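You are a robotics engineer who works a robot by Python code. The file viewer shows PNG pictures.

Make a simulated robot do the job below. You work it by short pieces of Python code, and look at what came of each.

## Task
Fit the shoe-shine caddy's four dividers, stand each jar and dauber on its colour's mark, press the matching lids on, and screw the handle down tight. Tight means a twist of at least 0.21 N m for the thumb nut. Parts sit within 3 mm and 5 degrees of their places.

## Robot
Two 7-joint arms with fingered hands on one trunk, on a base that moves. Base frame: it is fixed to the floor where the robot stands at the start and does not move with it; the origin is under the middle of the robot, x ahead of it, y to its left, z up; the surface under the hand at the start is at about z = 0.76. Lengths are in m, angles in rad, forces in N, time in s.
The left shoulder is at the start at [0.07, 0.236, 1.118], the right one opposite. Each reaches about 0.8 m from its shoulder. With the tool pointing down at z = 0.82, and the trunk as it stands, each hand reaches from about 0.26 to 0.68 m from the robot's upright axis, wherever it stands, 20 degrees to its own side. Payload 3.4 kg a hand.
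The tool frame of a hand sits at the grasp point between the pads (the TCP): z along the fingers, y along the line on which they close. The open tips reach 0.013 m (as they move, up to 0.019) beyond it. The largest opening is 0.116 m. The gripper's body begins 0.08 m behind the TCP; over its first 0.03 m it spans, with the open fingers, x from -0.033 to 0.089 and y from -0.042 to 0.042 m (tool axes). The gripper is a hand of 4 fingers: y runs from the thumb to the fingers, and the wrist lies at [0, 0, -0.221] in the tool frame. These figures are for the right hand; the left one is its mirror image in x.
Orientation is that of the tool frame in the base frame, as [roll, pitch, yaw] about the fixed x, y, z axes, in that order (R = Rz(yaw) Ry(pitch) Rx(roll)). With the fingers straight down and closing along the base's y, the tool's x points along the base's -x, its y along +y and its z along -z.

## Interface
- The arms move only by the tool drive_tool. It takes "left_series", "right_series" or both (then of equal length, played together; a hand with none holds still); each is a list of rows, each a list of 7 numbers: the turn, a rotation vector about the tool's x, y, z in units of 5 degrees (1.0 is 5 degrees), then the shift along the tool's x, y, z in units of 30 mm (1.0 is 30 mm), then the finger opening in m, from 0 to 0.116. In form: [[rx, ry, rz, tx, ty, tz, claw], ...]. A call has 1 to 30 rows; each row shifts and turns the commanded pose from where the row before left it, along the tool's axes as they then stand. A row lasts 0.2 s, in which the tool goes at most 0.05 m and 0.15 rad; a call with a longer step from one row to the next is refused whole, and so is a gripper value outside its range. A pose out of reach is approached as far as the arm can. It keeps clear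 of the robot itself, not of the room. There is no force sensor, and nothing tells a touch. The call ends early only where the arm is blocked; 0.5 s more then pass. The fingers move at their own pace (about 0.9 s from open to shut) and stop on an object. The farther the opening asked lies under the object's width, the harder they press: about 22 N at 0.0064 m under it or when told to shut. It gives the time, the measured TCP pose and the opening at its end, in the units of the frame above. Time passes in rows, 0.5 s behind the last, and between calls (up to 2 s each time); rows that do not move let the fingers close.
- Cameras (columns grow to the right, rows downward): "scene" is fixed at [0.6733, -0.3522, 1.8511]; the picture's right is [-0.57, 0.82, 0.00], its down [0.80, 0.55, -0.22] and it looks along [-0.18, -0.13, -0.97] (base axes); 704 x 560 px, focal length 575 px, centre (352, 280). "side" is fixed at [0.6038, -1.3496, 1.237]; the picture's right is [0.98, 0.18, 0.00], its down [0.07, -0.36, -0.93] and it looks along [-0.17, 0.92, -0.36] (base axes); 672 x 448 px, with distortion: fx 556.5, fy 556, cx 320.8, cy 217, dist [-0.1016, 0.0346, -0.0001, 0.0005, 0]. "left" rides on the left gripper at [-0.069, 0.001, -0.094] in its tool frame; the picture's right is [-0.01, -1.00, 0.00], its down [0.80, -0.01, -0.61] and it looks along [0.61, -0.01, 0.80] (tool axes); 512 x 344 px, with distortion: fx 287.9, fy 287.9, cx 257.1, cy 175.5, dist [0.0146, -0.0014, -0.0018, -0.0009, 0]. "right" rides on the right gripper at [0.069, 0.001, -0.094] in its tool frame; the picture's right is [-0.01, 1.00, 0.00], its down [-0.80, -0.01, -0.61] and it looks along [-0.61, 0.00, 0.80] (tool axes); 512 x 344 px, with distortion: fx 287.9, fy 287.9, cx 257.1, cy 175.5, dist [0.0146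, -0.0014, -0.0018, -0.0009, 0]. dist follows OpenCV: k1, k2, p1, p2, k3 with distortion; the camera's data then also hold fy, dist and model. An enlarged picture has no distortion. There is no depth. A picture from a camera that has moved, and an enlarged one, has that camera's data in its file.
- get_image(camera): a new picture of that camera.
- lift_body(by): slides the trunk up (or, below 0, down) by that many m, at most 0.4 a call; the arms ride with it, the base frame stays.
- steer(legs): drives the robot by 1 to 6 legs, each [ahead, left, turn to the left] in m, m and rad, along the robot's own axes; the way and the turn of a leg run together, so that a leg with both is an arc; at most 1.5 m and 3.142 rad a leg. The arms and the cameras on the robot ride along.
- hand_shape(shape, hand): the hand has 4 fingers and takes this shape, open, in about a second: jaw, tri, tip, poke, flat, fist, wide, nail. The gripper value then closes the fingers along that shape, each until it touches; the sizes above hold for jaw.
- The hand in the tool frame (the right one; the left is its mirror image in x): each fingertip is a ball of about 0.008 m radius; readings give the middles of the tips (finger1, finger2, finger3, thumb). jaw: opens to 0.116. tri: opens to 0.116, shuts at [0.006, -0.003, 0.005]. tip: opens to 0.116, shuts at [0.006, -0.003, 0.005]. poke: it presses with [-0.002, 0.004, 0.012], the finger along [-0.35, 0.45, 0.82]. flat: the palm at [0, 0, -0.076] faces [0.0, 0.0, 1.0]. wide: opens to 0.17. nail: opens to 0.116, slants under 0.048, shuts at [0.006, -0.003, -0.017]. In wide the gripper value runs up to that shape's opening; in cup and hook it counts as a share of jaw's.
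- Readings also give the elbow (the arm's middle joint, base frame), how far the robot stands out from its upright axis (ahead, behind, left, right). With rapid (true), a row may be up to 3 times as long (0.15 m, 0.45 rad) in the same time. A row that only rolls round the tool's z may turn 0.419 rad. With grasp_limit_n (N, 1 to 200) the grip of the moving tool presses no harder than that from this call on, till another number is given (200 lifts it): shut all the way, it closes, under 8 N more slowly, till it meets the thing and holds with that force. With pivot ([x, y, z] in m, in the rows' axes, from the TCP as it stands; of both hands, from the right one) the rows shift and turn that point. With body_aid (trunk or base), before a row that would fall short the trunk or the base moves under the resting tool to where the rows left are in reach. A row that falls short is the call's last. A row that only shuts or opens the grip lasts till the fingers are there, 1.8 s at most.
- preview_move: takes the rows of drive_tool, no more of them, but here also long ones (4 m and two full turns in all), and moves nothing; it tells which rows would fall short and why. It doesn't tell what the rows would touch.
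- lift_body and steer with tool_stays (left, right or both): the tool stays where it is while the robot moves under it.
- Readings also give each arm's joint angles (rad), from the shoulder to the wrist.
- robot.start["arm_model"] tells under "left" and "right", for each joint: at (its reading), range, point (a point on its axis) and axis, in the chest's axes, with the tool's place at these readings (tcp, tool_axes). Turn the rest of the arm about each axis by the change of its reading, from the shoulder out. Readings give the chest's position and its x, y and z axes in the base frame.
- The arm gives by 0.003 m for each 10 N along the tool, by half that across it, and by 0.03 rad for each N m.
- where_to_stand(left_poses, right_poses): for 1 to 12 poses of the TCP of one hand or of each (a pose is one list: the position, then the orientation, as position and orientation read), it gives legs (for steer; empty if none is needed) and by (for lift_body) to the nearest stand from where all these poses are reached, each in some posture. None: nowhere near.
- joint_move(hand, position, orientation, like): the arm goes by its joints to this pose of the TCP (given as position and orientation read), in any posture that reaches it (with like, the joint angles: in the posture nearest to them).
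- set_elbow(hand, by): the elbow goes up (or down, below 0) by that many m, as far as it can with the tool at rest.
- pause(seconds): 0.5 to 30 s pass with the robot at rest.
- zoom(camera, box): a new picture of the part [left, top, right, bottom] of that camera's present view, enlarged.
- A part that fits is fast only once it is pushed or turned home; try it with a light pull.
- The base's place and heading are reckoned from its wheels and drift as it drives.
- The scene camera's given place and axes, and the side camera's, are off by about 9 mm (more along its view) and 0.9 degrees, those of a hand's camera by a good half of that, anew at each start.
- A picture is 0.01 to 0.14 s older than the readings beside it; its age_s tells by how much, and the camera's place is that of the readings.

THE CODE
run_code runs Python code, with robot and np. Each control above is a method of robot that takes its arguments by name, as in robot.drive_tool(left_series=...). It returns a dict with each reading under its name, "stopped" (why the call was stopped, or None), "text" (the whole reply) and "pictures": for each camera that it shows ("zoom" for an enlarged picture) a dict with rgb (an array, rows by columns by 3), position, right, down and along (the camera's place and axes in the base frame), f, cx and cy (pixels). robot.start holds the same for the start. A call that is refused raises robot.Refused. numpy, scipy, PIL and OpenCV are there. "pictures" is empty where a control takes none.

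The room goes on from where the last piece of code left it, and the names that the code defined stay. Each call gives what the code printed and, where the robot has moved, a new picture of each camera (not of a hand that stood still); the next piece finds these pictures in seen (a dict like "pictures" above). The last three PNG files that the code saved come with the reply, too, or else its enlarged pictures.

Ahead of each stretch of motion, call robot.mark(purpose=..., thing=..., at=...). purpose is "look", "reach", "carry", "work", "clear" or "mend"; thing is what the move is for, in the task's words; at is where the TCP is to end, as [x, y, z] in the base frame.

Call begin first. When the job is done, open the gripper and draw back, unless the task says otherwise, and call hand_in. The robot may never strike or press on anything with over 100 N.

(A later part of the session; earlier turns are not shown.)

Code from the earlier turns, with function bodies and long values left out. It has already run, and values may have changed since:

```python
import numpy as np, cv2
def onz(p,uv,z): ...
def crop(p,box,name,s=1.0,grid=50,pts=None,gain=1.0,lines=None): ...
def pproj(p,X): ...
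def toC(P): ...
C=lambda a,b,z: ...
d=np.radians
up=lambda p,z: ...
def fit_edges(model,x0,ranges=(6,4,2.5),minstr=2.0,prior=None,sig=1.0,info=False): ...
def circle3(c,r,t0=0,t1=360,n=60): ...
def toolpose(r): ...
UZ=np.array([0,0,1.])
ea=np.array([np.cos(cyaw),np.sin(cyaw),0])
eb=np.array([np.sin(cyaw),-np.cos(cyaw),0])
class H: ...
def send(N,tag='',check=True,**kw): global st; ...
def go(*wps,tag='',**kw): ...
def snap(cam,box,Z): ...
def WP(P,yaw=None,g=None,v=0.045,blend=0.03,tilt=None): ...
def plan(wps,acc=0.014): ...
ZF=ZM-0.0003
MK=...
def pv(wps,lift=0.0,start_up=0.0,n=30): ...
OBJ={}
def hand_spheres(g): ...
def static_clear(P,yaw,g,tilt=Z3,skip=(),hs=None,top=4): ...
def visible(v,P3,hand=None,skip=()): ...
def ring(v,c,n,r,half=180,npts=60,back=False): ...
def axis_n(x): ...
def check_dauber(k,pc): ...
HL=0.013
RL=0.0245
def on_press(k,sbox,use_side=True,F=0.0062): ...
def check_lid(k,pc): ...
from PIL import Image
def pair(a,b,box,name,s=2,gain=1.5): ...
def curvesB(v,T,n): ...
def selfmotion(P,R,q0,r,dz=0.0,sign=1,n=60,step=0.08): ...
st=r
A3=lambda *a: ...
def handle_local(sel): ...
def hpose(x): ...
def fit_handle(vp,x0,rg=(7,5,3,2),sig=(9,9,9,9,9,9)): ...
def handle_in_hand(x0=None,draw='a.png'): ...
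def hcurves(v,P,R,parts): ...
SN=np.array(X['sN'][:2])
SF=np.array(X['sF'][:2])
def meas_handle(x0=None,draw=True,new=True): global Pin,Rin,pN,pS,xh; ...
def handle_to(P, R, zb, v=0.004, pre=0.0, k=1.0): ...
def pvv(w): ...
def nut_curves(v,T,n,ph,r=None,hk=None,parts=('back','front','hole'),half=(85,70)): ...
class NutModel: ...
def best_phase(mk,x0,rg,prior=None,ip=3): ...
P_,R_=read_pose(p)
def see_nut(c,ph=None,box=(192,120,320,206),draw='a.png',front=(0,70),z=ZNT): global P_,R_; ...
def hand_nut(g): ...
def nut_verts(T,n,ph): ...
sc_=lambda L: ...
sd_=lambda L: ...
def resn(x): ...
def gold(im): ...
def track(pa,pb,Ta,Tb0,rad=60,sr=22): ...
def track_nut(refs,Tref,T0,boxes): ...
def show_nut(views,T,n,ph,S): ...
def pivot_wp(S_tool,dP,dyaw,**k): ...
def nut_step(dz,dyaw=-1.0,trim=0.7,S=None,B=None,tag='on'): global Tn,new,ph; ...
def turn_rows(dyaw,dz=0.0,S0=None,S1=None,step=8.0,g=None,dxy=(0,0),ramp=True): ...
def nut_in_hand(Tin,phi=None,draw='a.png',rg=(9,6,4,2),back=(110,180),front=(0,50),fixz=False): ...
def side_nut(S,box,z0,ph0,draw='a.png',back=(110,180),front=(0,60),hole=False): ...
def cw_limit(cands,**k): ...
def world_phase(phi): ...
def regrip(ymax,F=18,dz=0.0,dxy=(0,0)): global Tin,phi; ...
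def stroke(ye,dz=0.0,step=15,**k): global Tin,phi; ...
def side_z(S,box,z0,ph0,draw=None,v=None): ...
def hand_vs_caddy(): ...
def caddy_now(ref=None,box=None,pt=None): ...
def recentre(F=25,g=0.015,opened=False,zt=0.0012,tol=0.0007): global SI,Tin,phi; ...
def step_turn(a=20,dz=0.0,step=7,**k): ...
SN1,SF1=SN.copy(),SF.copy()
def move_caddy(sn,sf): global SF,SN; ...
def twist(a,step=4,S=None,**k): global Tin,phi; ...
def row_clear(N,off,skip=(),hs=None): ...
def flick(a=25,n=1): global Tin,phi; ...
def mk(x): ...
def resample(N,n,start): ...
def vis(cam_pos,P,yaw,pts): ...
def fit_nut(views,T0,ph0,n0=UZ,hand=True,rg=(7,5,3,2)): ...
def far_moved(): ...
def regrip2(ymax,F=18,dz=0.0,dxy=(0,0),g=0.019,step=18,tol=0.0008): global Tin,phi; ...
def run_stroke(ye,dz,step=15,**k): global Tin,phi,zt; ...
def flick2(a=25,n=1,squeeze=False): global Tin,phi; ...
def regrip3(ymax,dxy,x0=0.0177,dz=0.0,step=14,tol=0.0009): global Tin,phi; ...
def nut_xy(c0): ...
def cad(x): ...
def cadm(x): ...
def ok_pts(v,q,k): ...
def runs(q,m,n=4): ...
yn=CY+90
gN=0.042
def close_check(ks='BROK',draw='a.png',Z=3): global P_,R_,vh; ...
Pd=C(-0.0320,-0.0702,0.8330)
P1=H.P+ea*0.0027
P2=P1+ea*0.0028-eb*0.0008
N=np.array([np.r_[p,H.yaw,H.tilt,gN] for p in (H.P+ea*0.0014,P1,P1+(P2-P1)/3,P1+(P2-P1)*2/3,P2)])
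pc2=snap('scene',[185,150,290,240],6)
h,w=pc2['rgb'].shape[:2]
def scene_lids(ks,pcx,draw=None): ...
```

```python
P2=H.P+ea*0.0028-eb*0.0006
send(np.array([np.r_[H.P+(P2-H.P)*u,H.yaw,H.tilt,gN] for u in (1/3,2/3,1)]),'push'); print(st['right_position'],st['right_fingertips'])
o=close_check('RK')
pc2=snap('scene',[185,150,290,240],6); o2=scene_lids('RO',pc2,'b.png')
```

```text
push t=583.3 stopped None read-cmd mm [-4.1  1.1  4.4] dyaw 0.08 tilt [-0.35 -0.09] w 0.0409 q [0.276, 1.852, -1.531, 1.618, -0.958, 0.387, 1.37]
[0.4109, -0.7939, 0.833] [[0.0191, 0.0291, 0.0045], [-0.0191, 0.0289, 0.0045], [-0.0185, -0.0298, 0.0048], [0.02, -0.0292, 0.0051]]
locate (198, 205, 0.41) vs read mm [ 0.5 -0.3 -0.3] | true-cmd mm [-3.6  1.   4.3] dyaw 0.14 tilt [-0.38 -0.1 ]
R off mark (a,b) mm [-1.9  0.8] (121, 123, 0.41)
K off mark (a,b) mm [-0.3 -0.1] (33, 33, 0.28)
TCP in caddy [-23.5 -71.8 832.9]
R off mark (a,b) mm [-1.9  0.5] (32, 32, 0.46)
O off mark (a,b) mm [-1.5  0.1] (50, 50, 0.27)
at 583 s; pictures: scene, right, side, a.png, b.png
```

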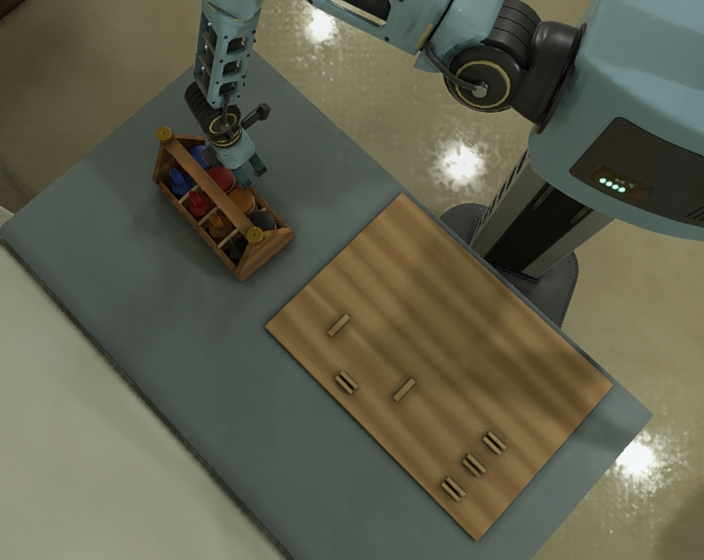

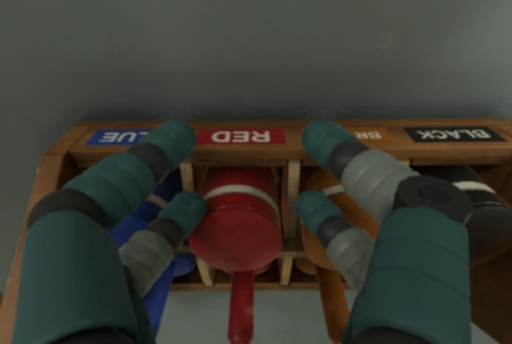

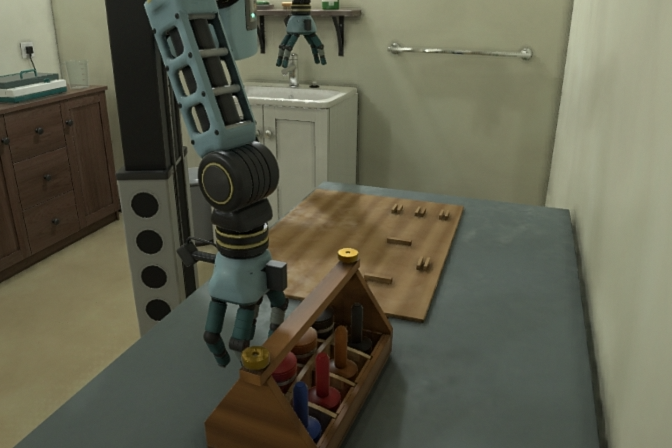

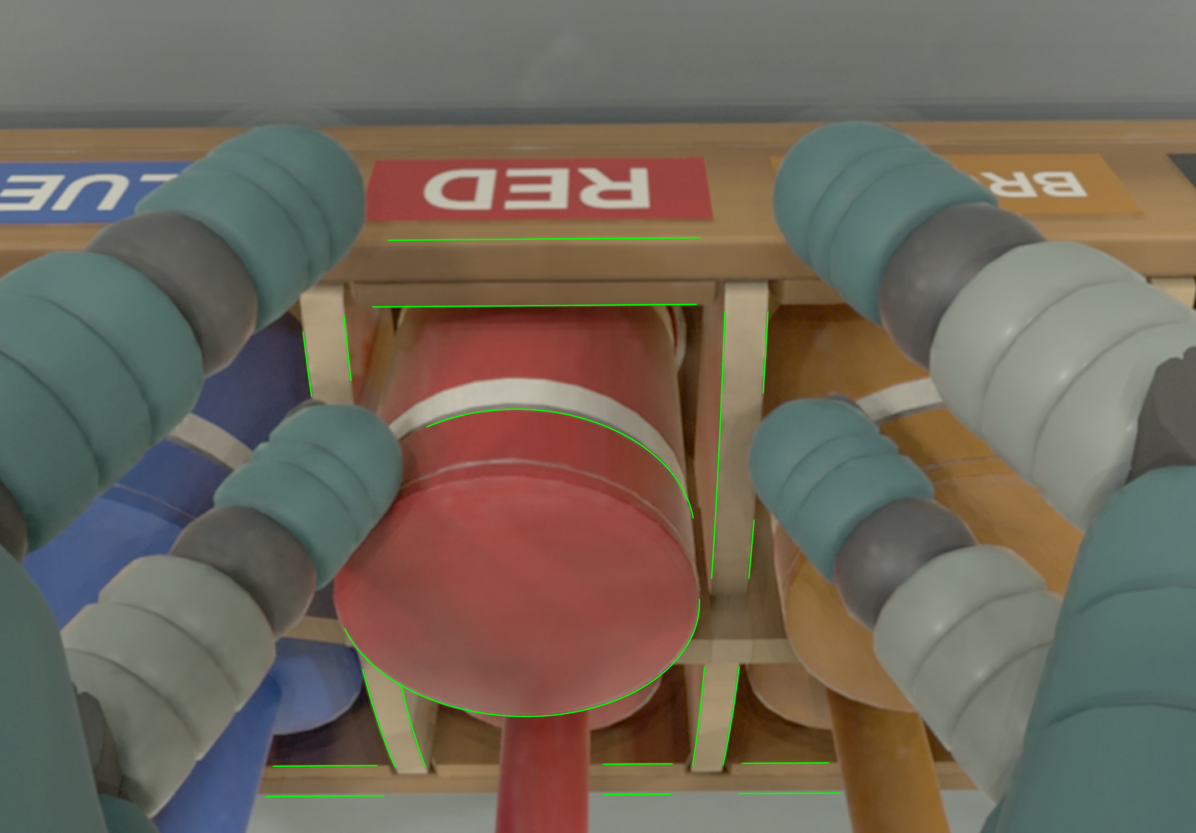

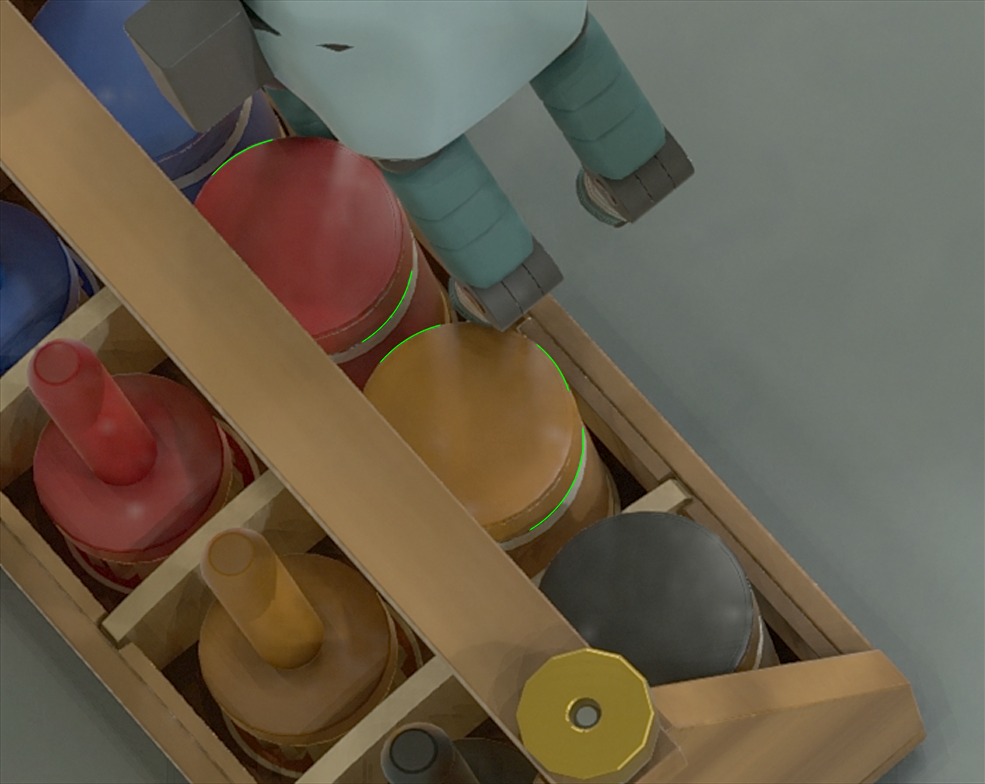

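```python
P2=H.P+ea*0.0018+eb*0.0001
send(np.array([np.r_[H.P+(P2-H.P)*u,H.yaw,H.tilt,gN] for u in (1/3,2/3,1)]),'push'); print(st['right_position'],st['right_fingertips'])
o=close_check('RK')
pc2=snap('scene',[185,150,290,240],6); o2=scene_lids('RO',pc2,'b.png')
```

```text
push t=584.2 stopped None read-cmd mm [-2.8  0.4  5.1] dyaw 0.08 tilt [-0.35 -0.09] w 0.0409 q [0.272, 1.854, -1.524, 1.621, -0.965, 0.389, 1.382]
[0.4127, -0.7929, 0.8337] [[0.0191, 0.0291, 0.0045], [-0.0191, 0.0289, 0.0045], [-0.0185, -0.0298, 0.0048], [0.02, -0.0292, 0.0051]]
locate (200, 209, 0.4) vs read mm [-0.3  0.2 -0.7] | true-cmd mm [-2.9  0.6  4.7] dyaw 0.12 tilt [-0.37 -0.1 ]
R off mark (a,b) mm [-0.6  1.7] (117, 118, 0.42)
K off mark (a,b) mm [-0.3 -0.1] (34, 34, 0.23)
TCP in caddy [-22.  -71.  833.3]
R off mark (a,b) mm [-0.7  1.1] (29, 29, 0.44)
O off mark (a,b) mm [-0.3  1.2] (48, 48, 0.28)
at 584 s; pictures: scene, side, a.png, b.png
```

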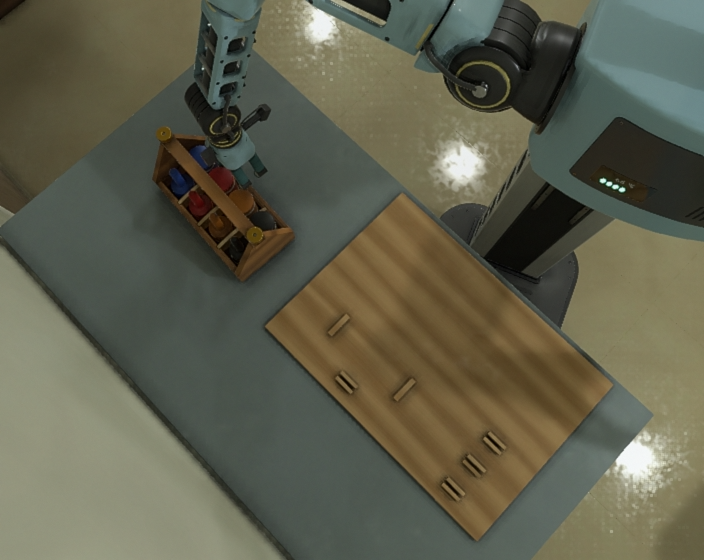

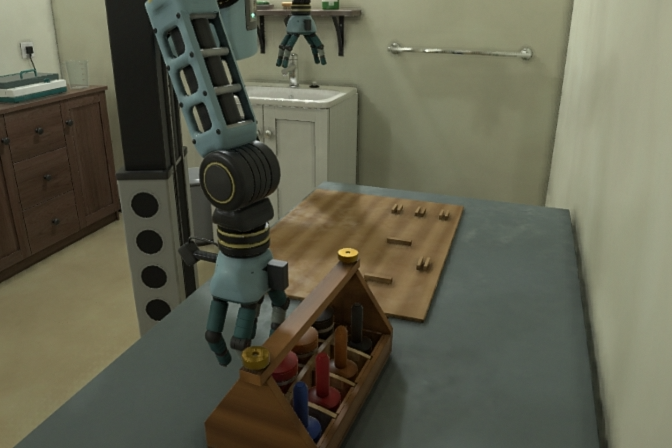

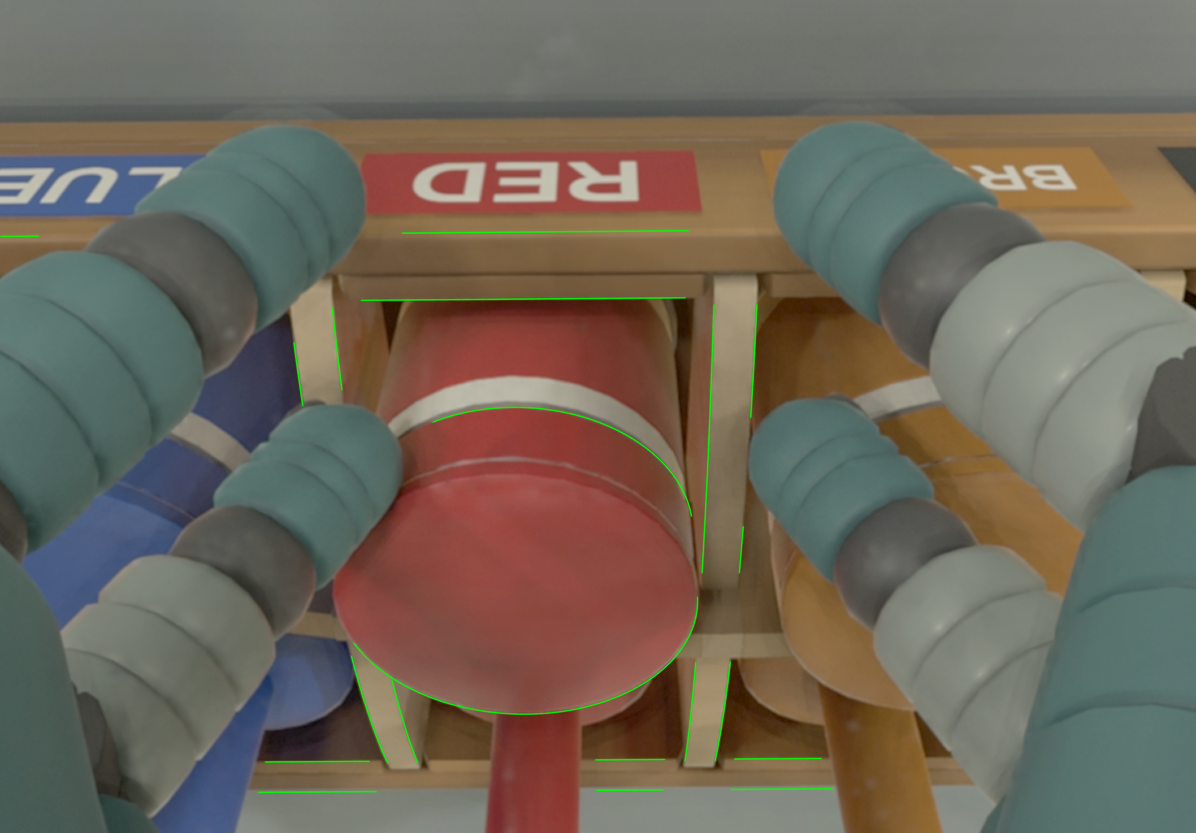

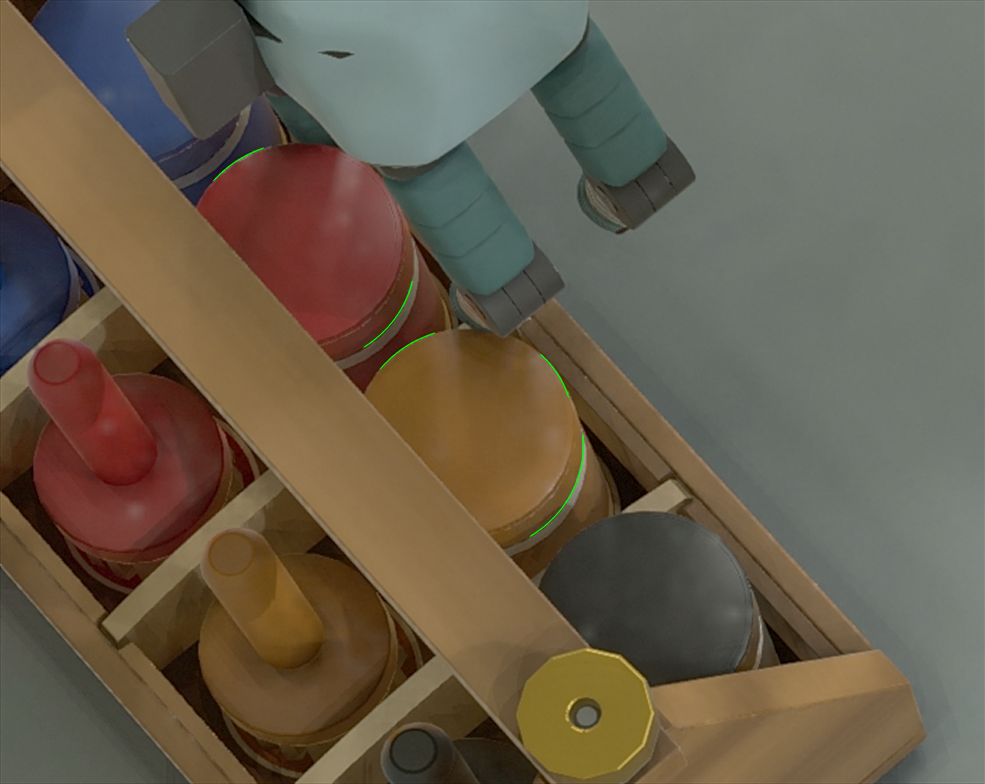

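```python
robot.mark(purpose='clear',thing='red and brown jars',at=[0.47,-0.50,1.02])
P2=H.P-ea*0.003-eb*0.005
send(np.array([np.r_[H.P+(P2-H.P)*u+UZ*z,H.yaw,H.tilt,gN] for u,z in ((0.2,0),(0.5,0),(1,0.001),(1.2,0.008))]),'ease off'); print(st['right_position'])
o=close_check('RK')
pc2=snap('scene',[185,150,290,240],6); o2=scene_lids('RO',pc2,'b.png')
```

```text
ease off t=585.7 stopped None read-cmd mm [-3.   1.8  4.6] dyaw 0.14 tilt [-0.35 -0.09] w 0.0405 q [0.279, 1.885, -1.541, 1.648, -0.942, 0.384, 1.353]
[0.4058, -0.7936, 0.8412]
locate (200, 204, 0.43) vs read mm [ 0.7 -0.3 -1. ] | true-cmd mm [-2.4  1.4  4.6] dyaw 0.18 tilt [-0.36 -0.1 ]
R off mark (a,b) mm [-0.4  1.8] (122, 126, 0.34)
K off mark (a,b) mm [-0.2 -0.1] (56, 56, 0.44)
TCP in caddy [-24.7 -76.7 841.2]
R off mark (a,b) mm [-0.6  1.4] (54, 55, 0.24)
O off mark (a,b) mm [-0.3  1.2] (67, 68, 0.37)
at 586 s; pictures: scene, right, side, a.png, b.png
```

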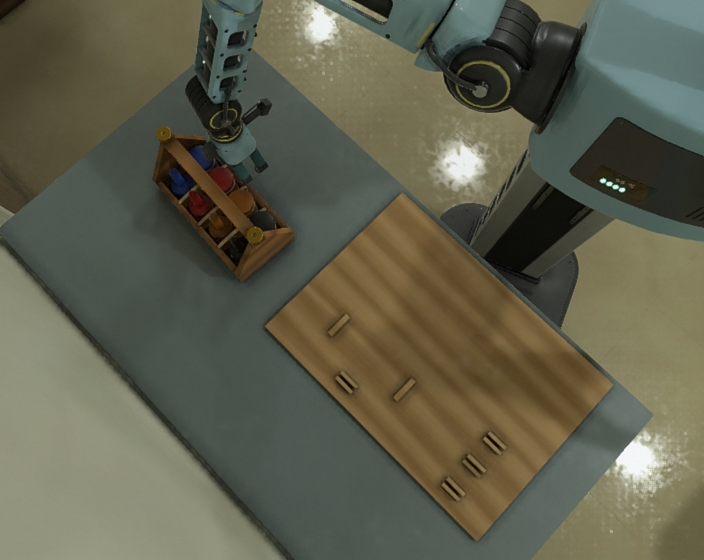

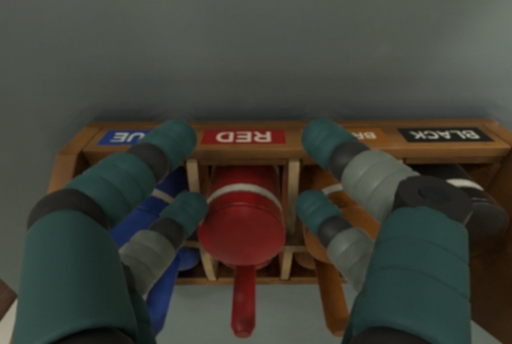

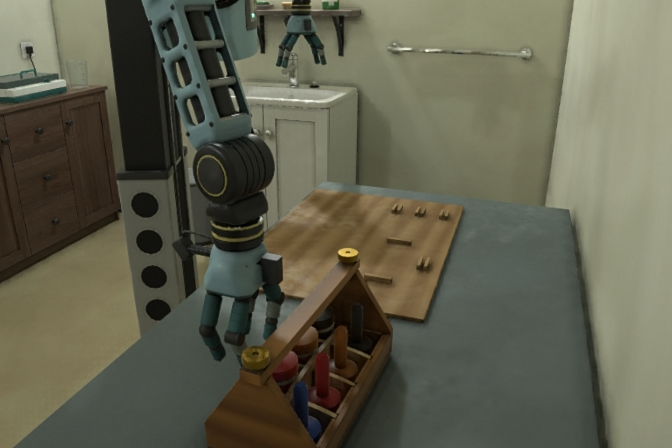

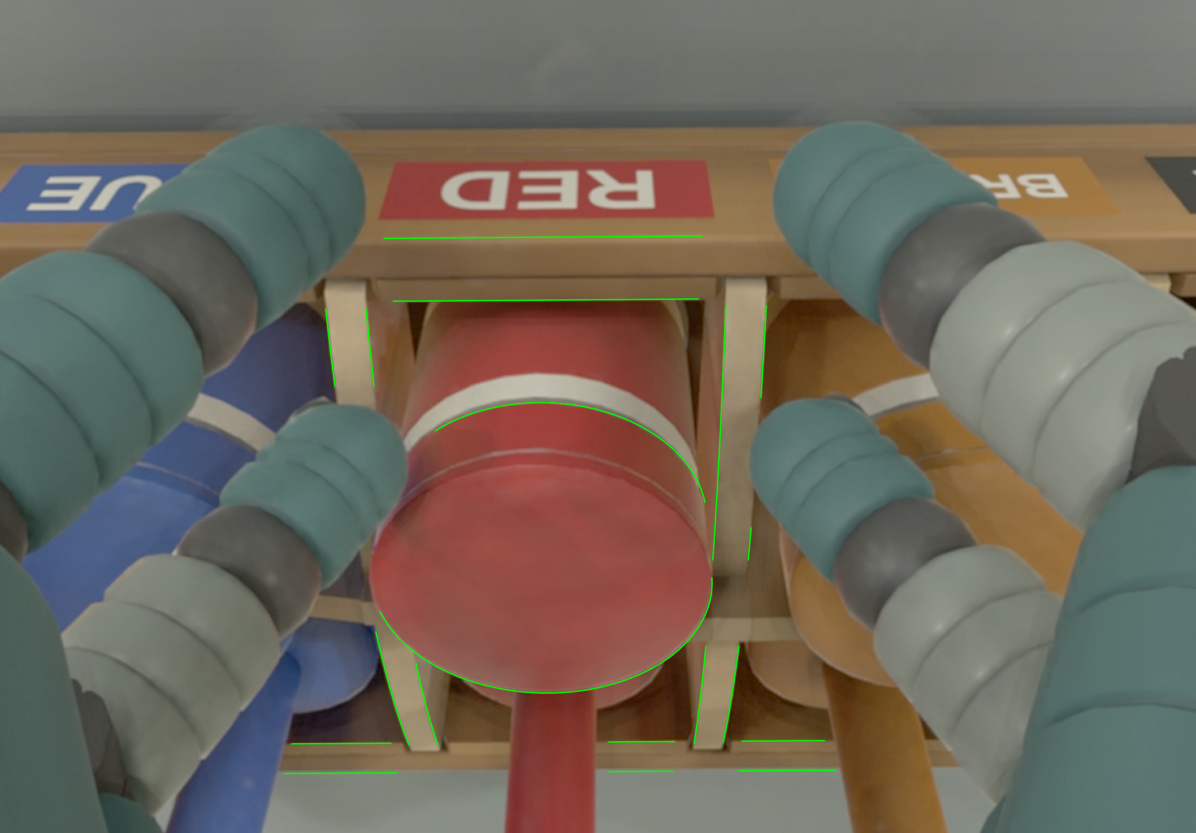

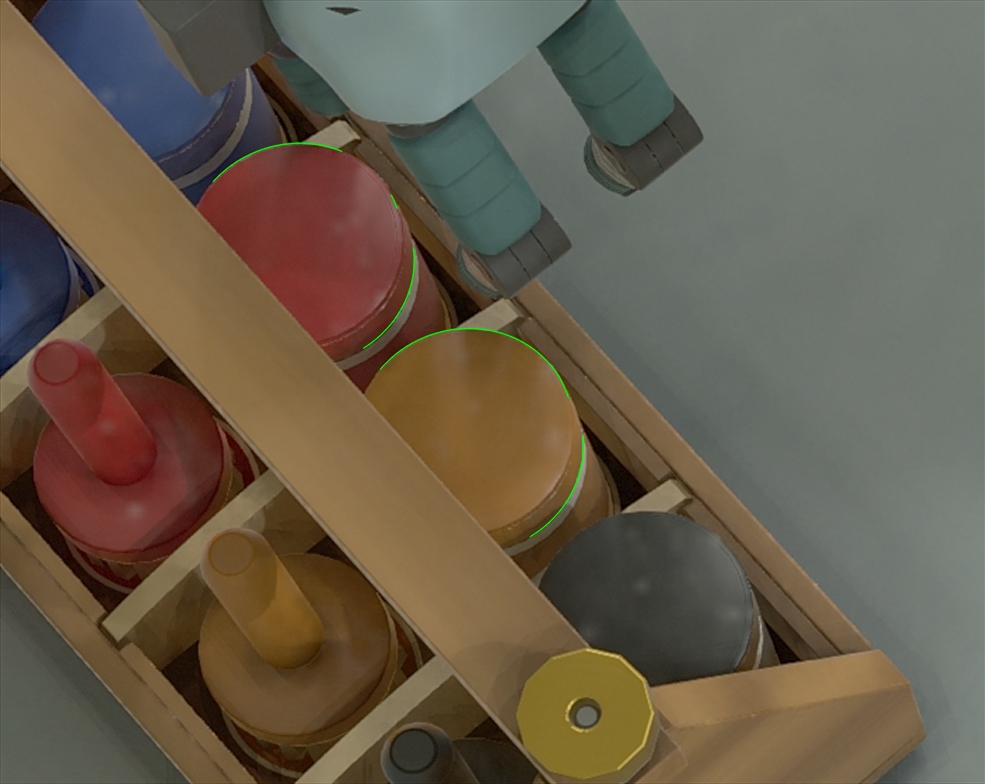

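```python
for k in 'RO': OBJ['J'+k]=np.r_[o2[k],ZF]
Pend=A3(0.50,-0.46,1.02); robot.mark(purpose='clear',thing='caddy',at=[float(v) for v in Pend])
W=[WP(H.P+UZ*0.12-eb*0.008,yaw=H.yaw,g=0.05,v=0.04,blend=0.06),WP(Pend,yaw=200,g=0.116,v=0.045)]
N=plan(W); s=pv(W); print(len(N),s); assert s=='ok' and row_clear(N,A3(-0.002,0.001,0.003))>0.005
send(N,'draw back')
pc=snap('scene',[140,115,305,290],6)
sf=nut_xy(SF); sn=nut_xy(SN); move_caddy(sn,sf); print('centre moved mm',np.round(((sn+sf)-(SN1+SF1))/2*1000,1))
o3=scene_lids('BROK',pc)
for k in 'BROK': check_dauber(k,pc)
h,w=pc['rgb'].shape[:2]; crop(pc,[0,0,w,h],'a.png',s=1.0,gain=1.6,grid=0)
v=snap('side',[200,235,405,448],4); Image.fromarray((255*(v['rgb']/255.)**(1/1.4)).astype(np.uint8)).save('b.png')
for S,bx,p0 in ((SF,[220,335,295,385],23),(SN,[310,232,385,282],6)): side_nut(S,bx,0.9108,d(p0),draw=None)
```

```text
14 ok
min clearance 12.7 mm ('JR', array([  0.4081,  -0.7953,   0.8484, 166.6508]))
draw back t=589.8 stopped None read-cmd mm [-3.4  2.1  2.9] dyaw 0.03 tilt [-0.31  0.07] w 0.1146 q [-0.154, 2.115, -0.138, 2.489, -1.45, 0.969, 2.318]
[ 0.4574 -0.9106  0.9108] (80, 80, 0.53)
[ 0.5159 -0.6634  0.9108] (80, 80, 0.46)
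caddy turned -3.16 deg, near stud moved [0.2 3.4] far [-13.6   6.3]
centre moved mm [-6.7  4.8]
B off mark (a,b) mm [-0.6  2. ] (68, 68, 0.25)
R off mark (a,b) mm [-0.6  1.2] (71, 71, 0.26)
O off mark (a,b) mm [-0.3  1.2] (68, 68, 0.27)
K off mark (a,b) mm [-0.6 -0.5] (51, 52, 0.23)
dauber B off mark mm [ 0.7 -0.3] (123, 132, 0.36)
dauber R off mark mm [-1.5  0.3] (122, 132, 0.41)
dauber O off mark mm [-1.5 -0.6] (126, 132, 0.29)
dauber K off mark mm [-0.5 -1.8] (115, 132, 0.73)
side: nut bottom z 898.03 across -0.13 phase 23.8 r 14.39 (55, 56, 0.15)
side: nut bottom z 898.18 across -0.04 phase 6.0 r 14.50 (56, 56, 0.13)
at 590 s; pictures: scene, right, side, a.png, b.png
```

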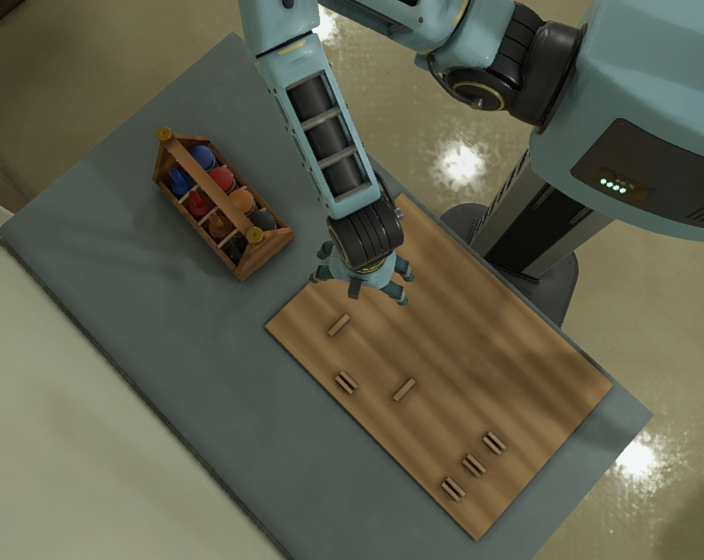

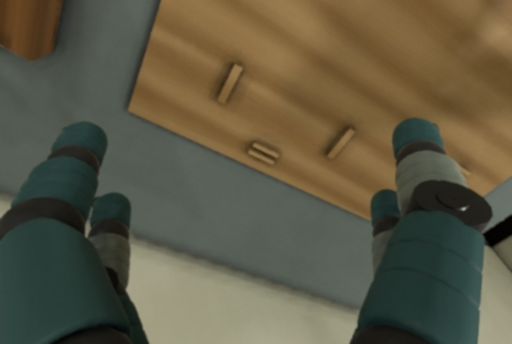

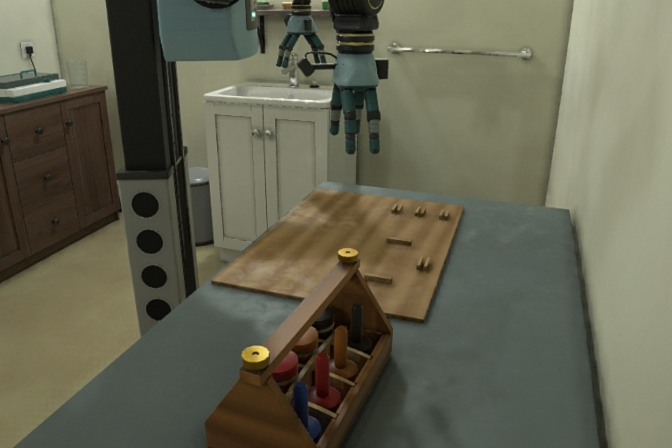

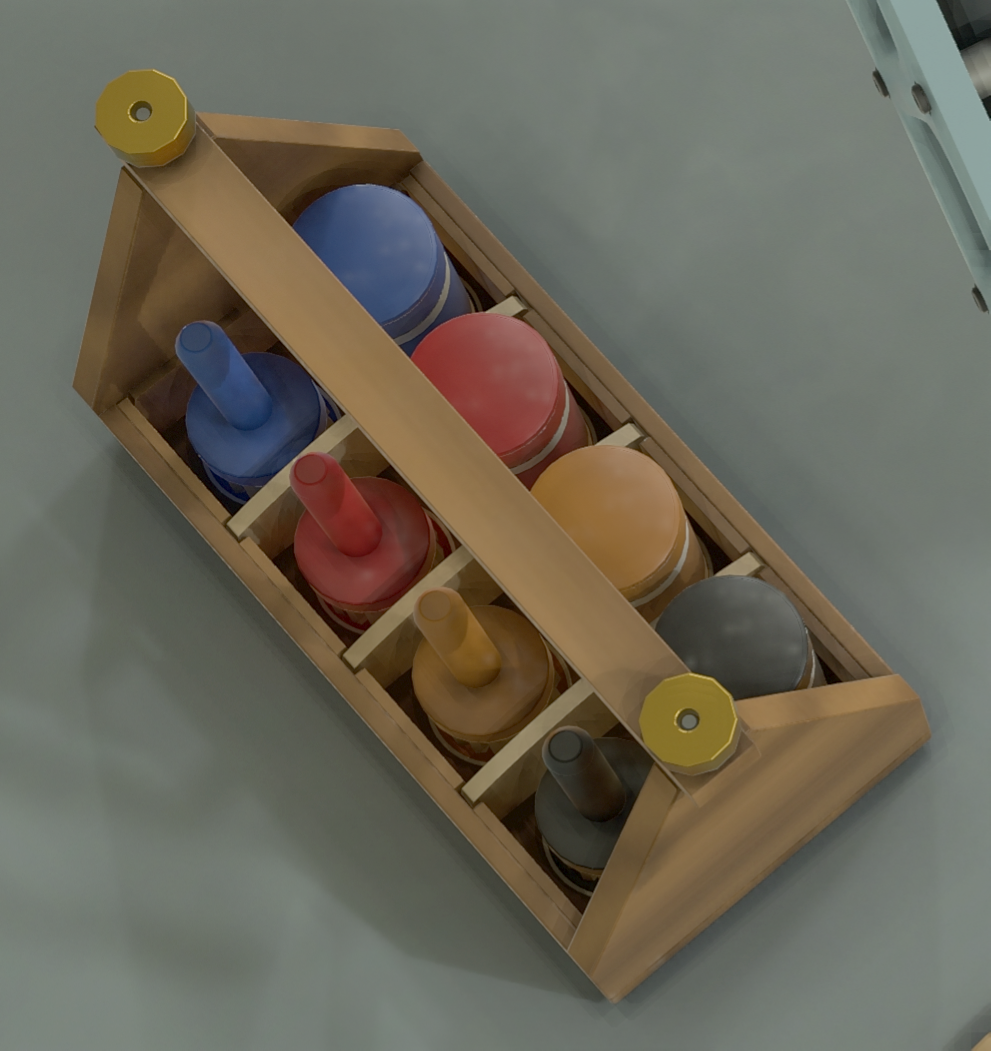

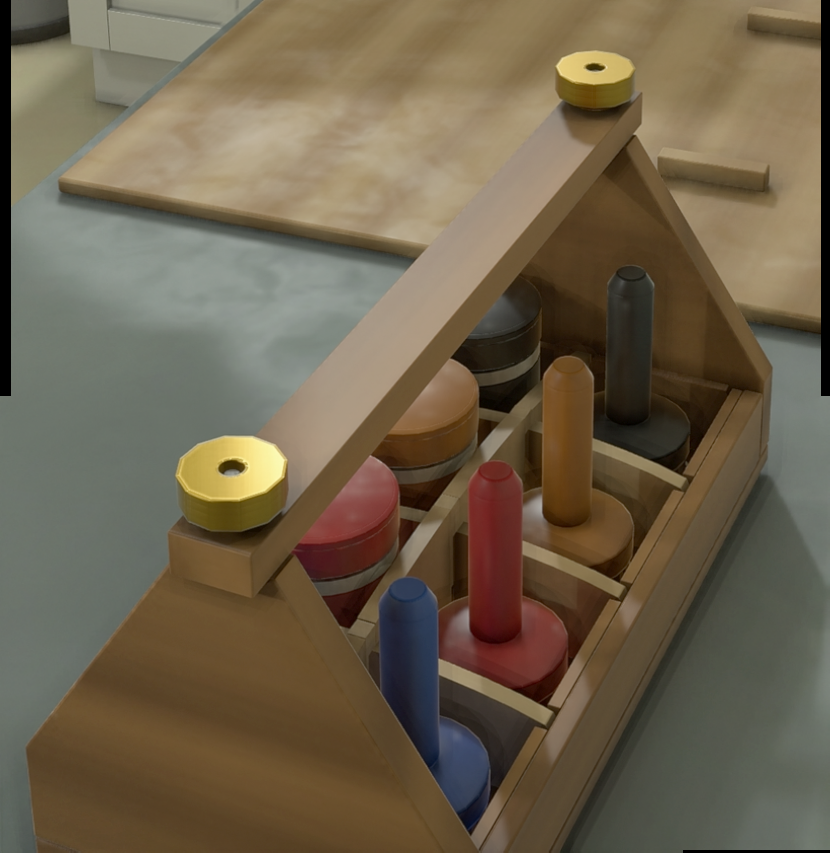

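Request:
hand_in()

```text
Handed in.
```

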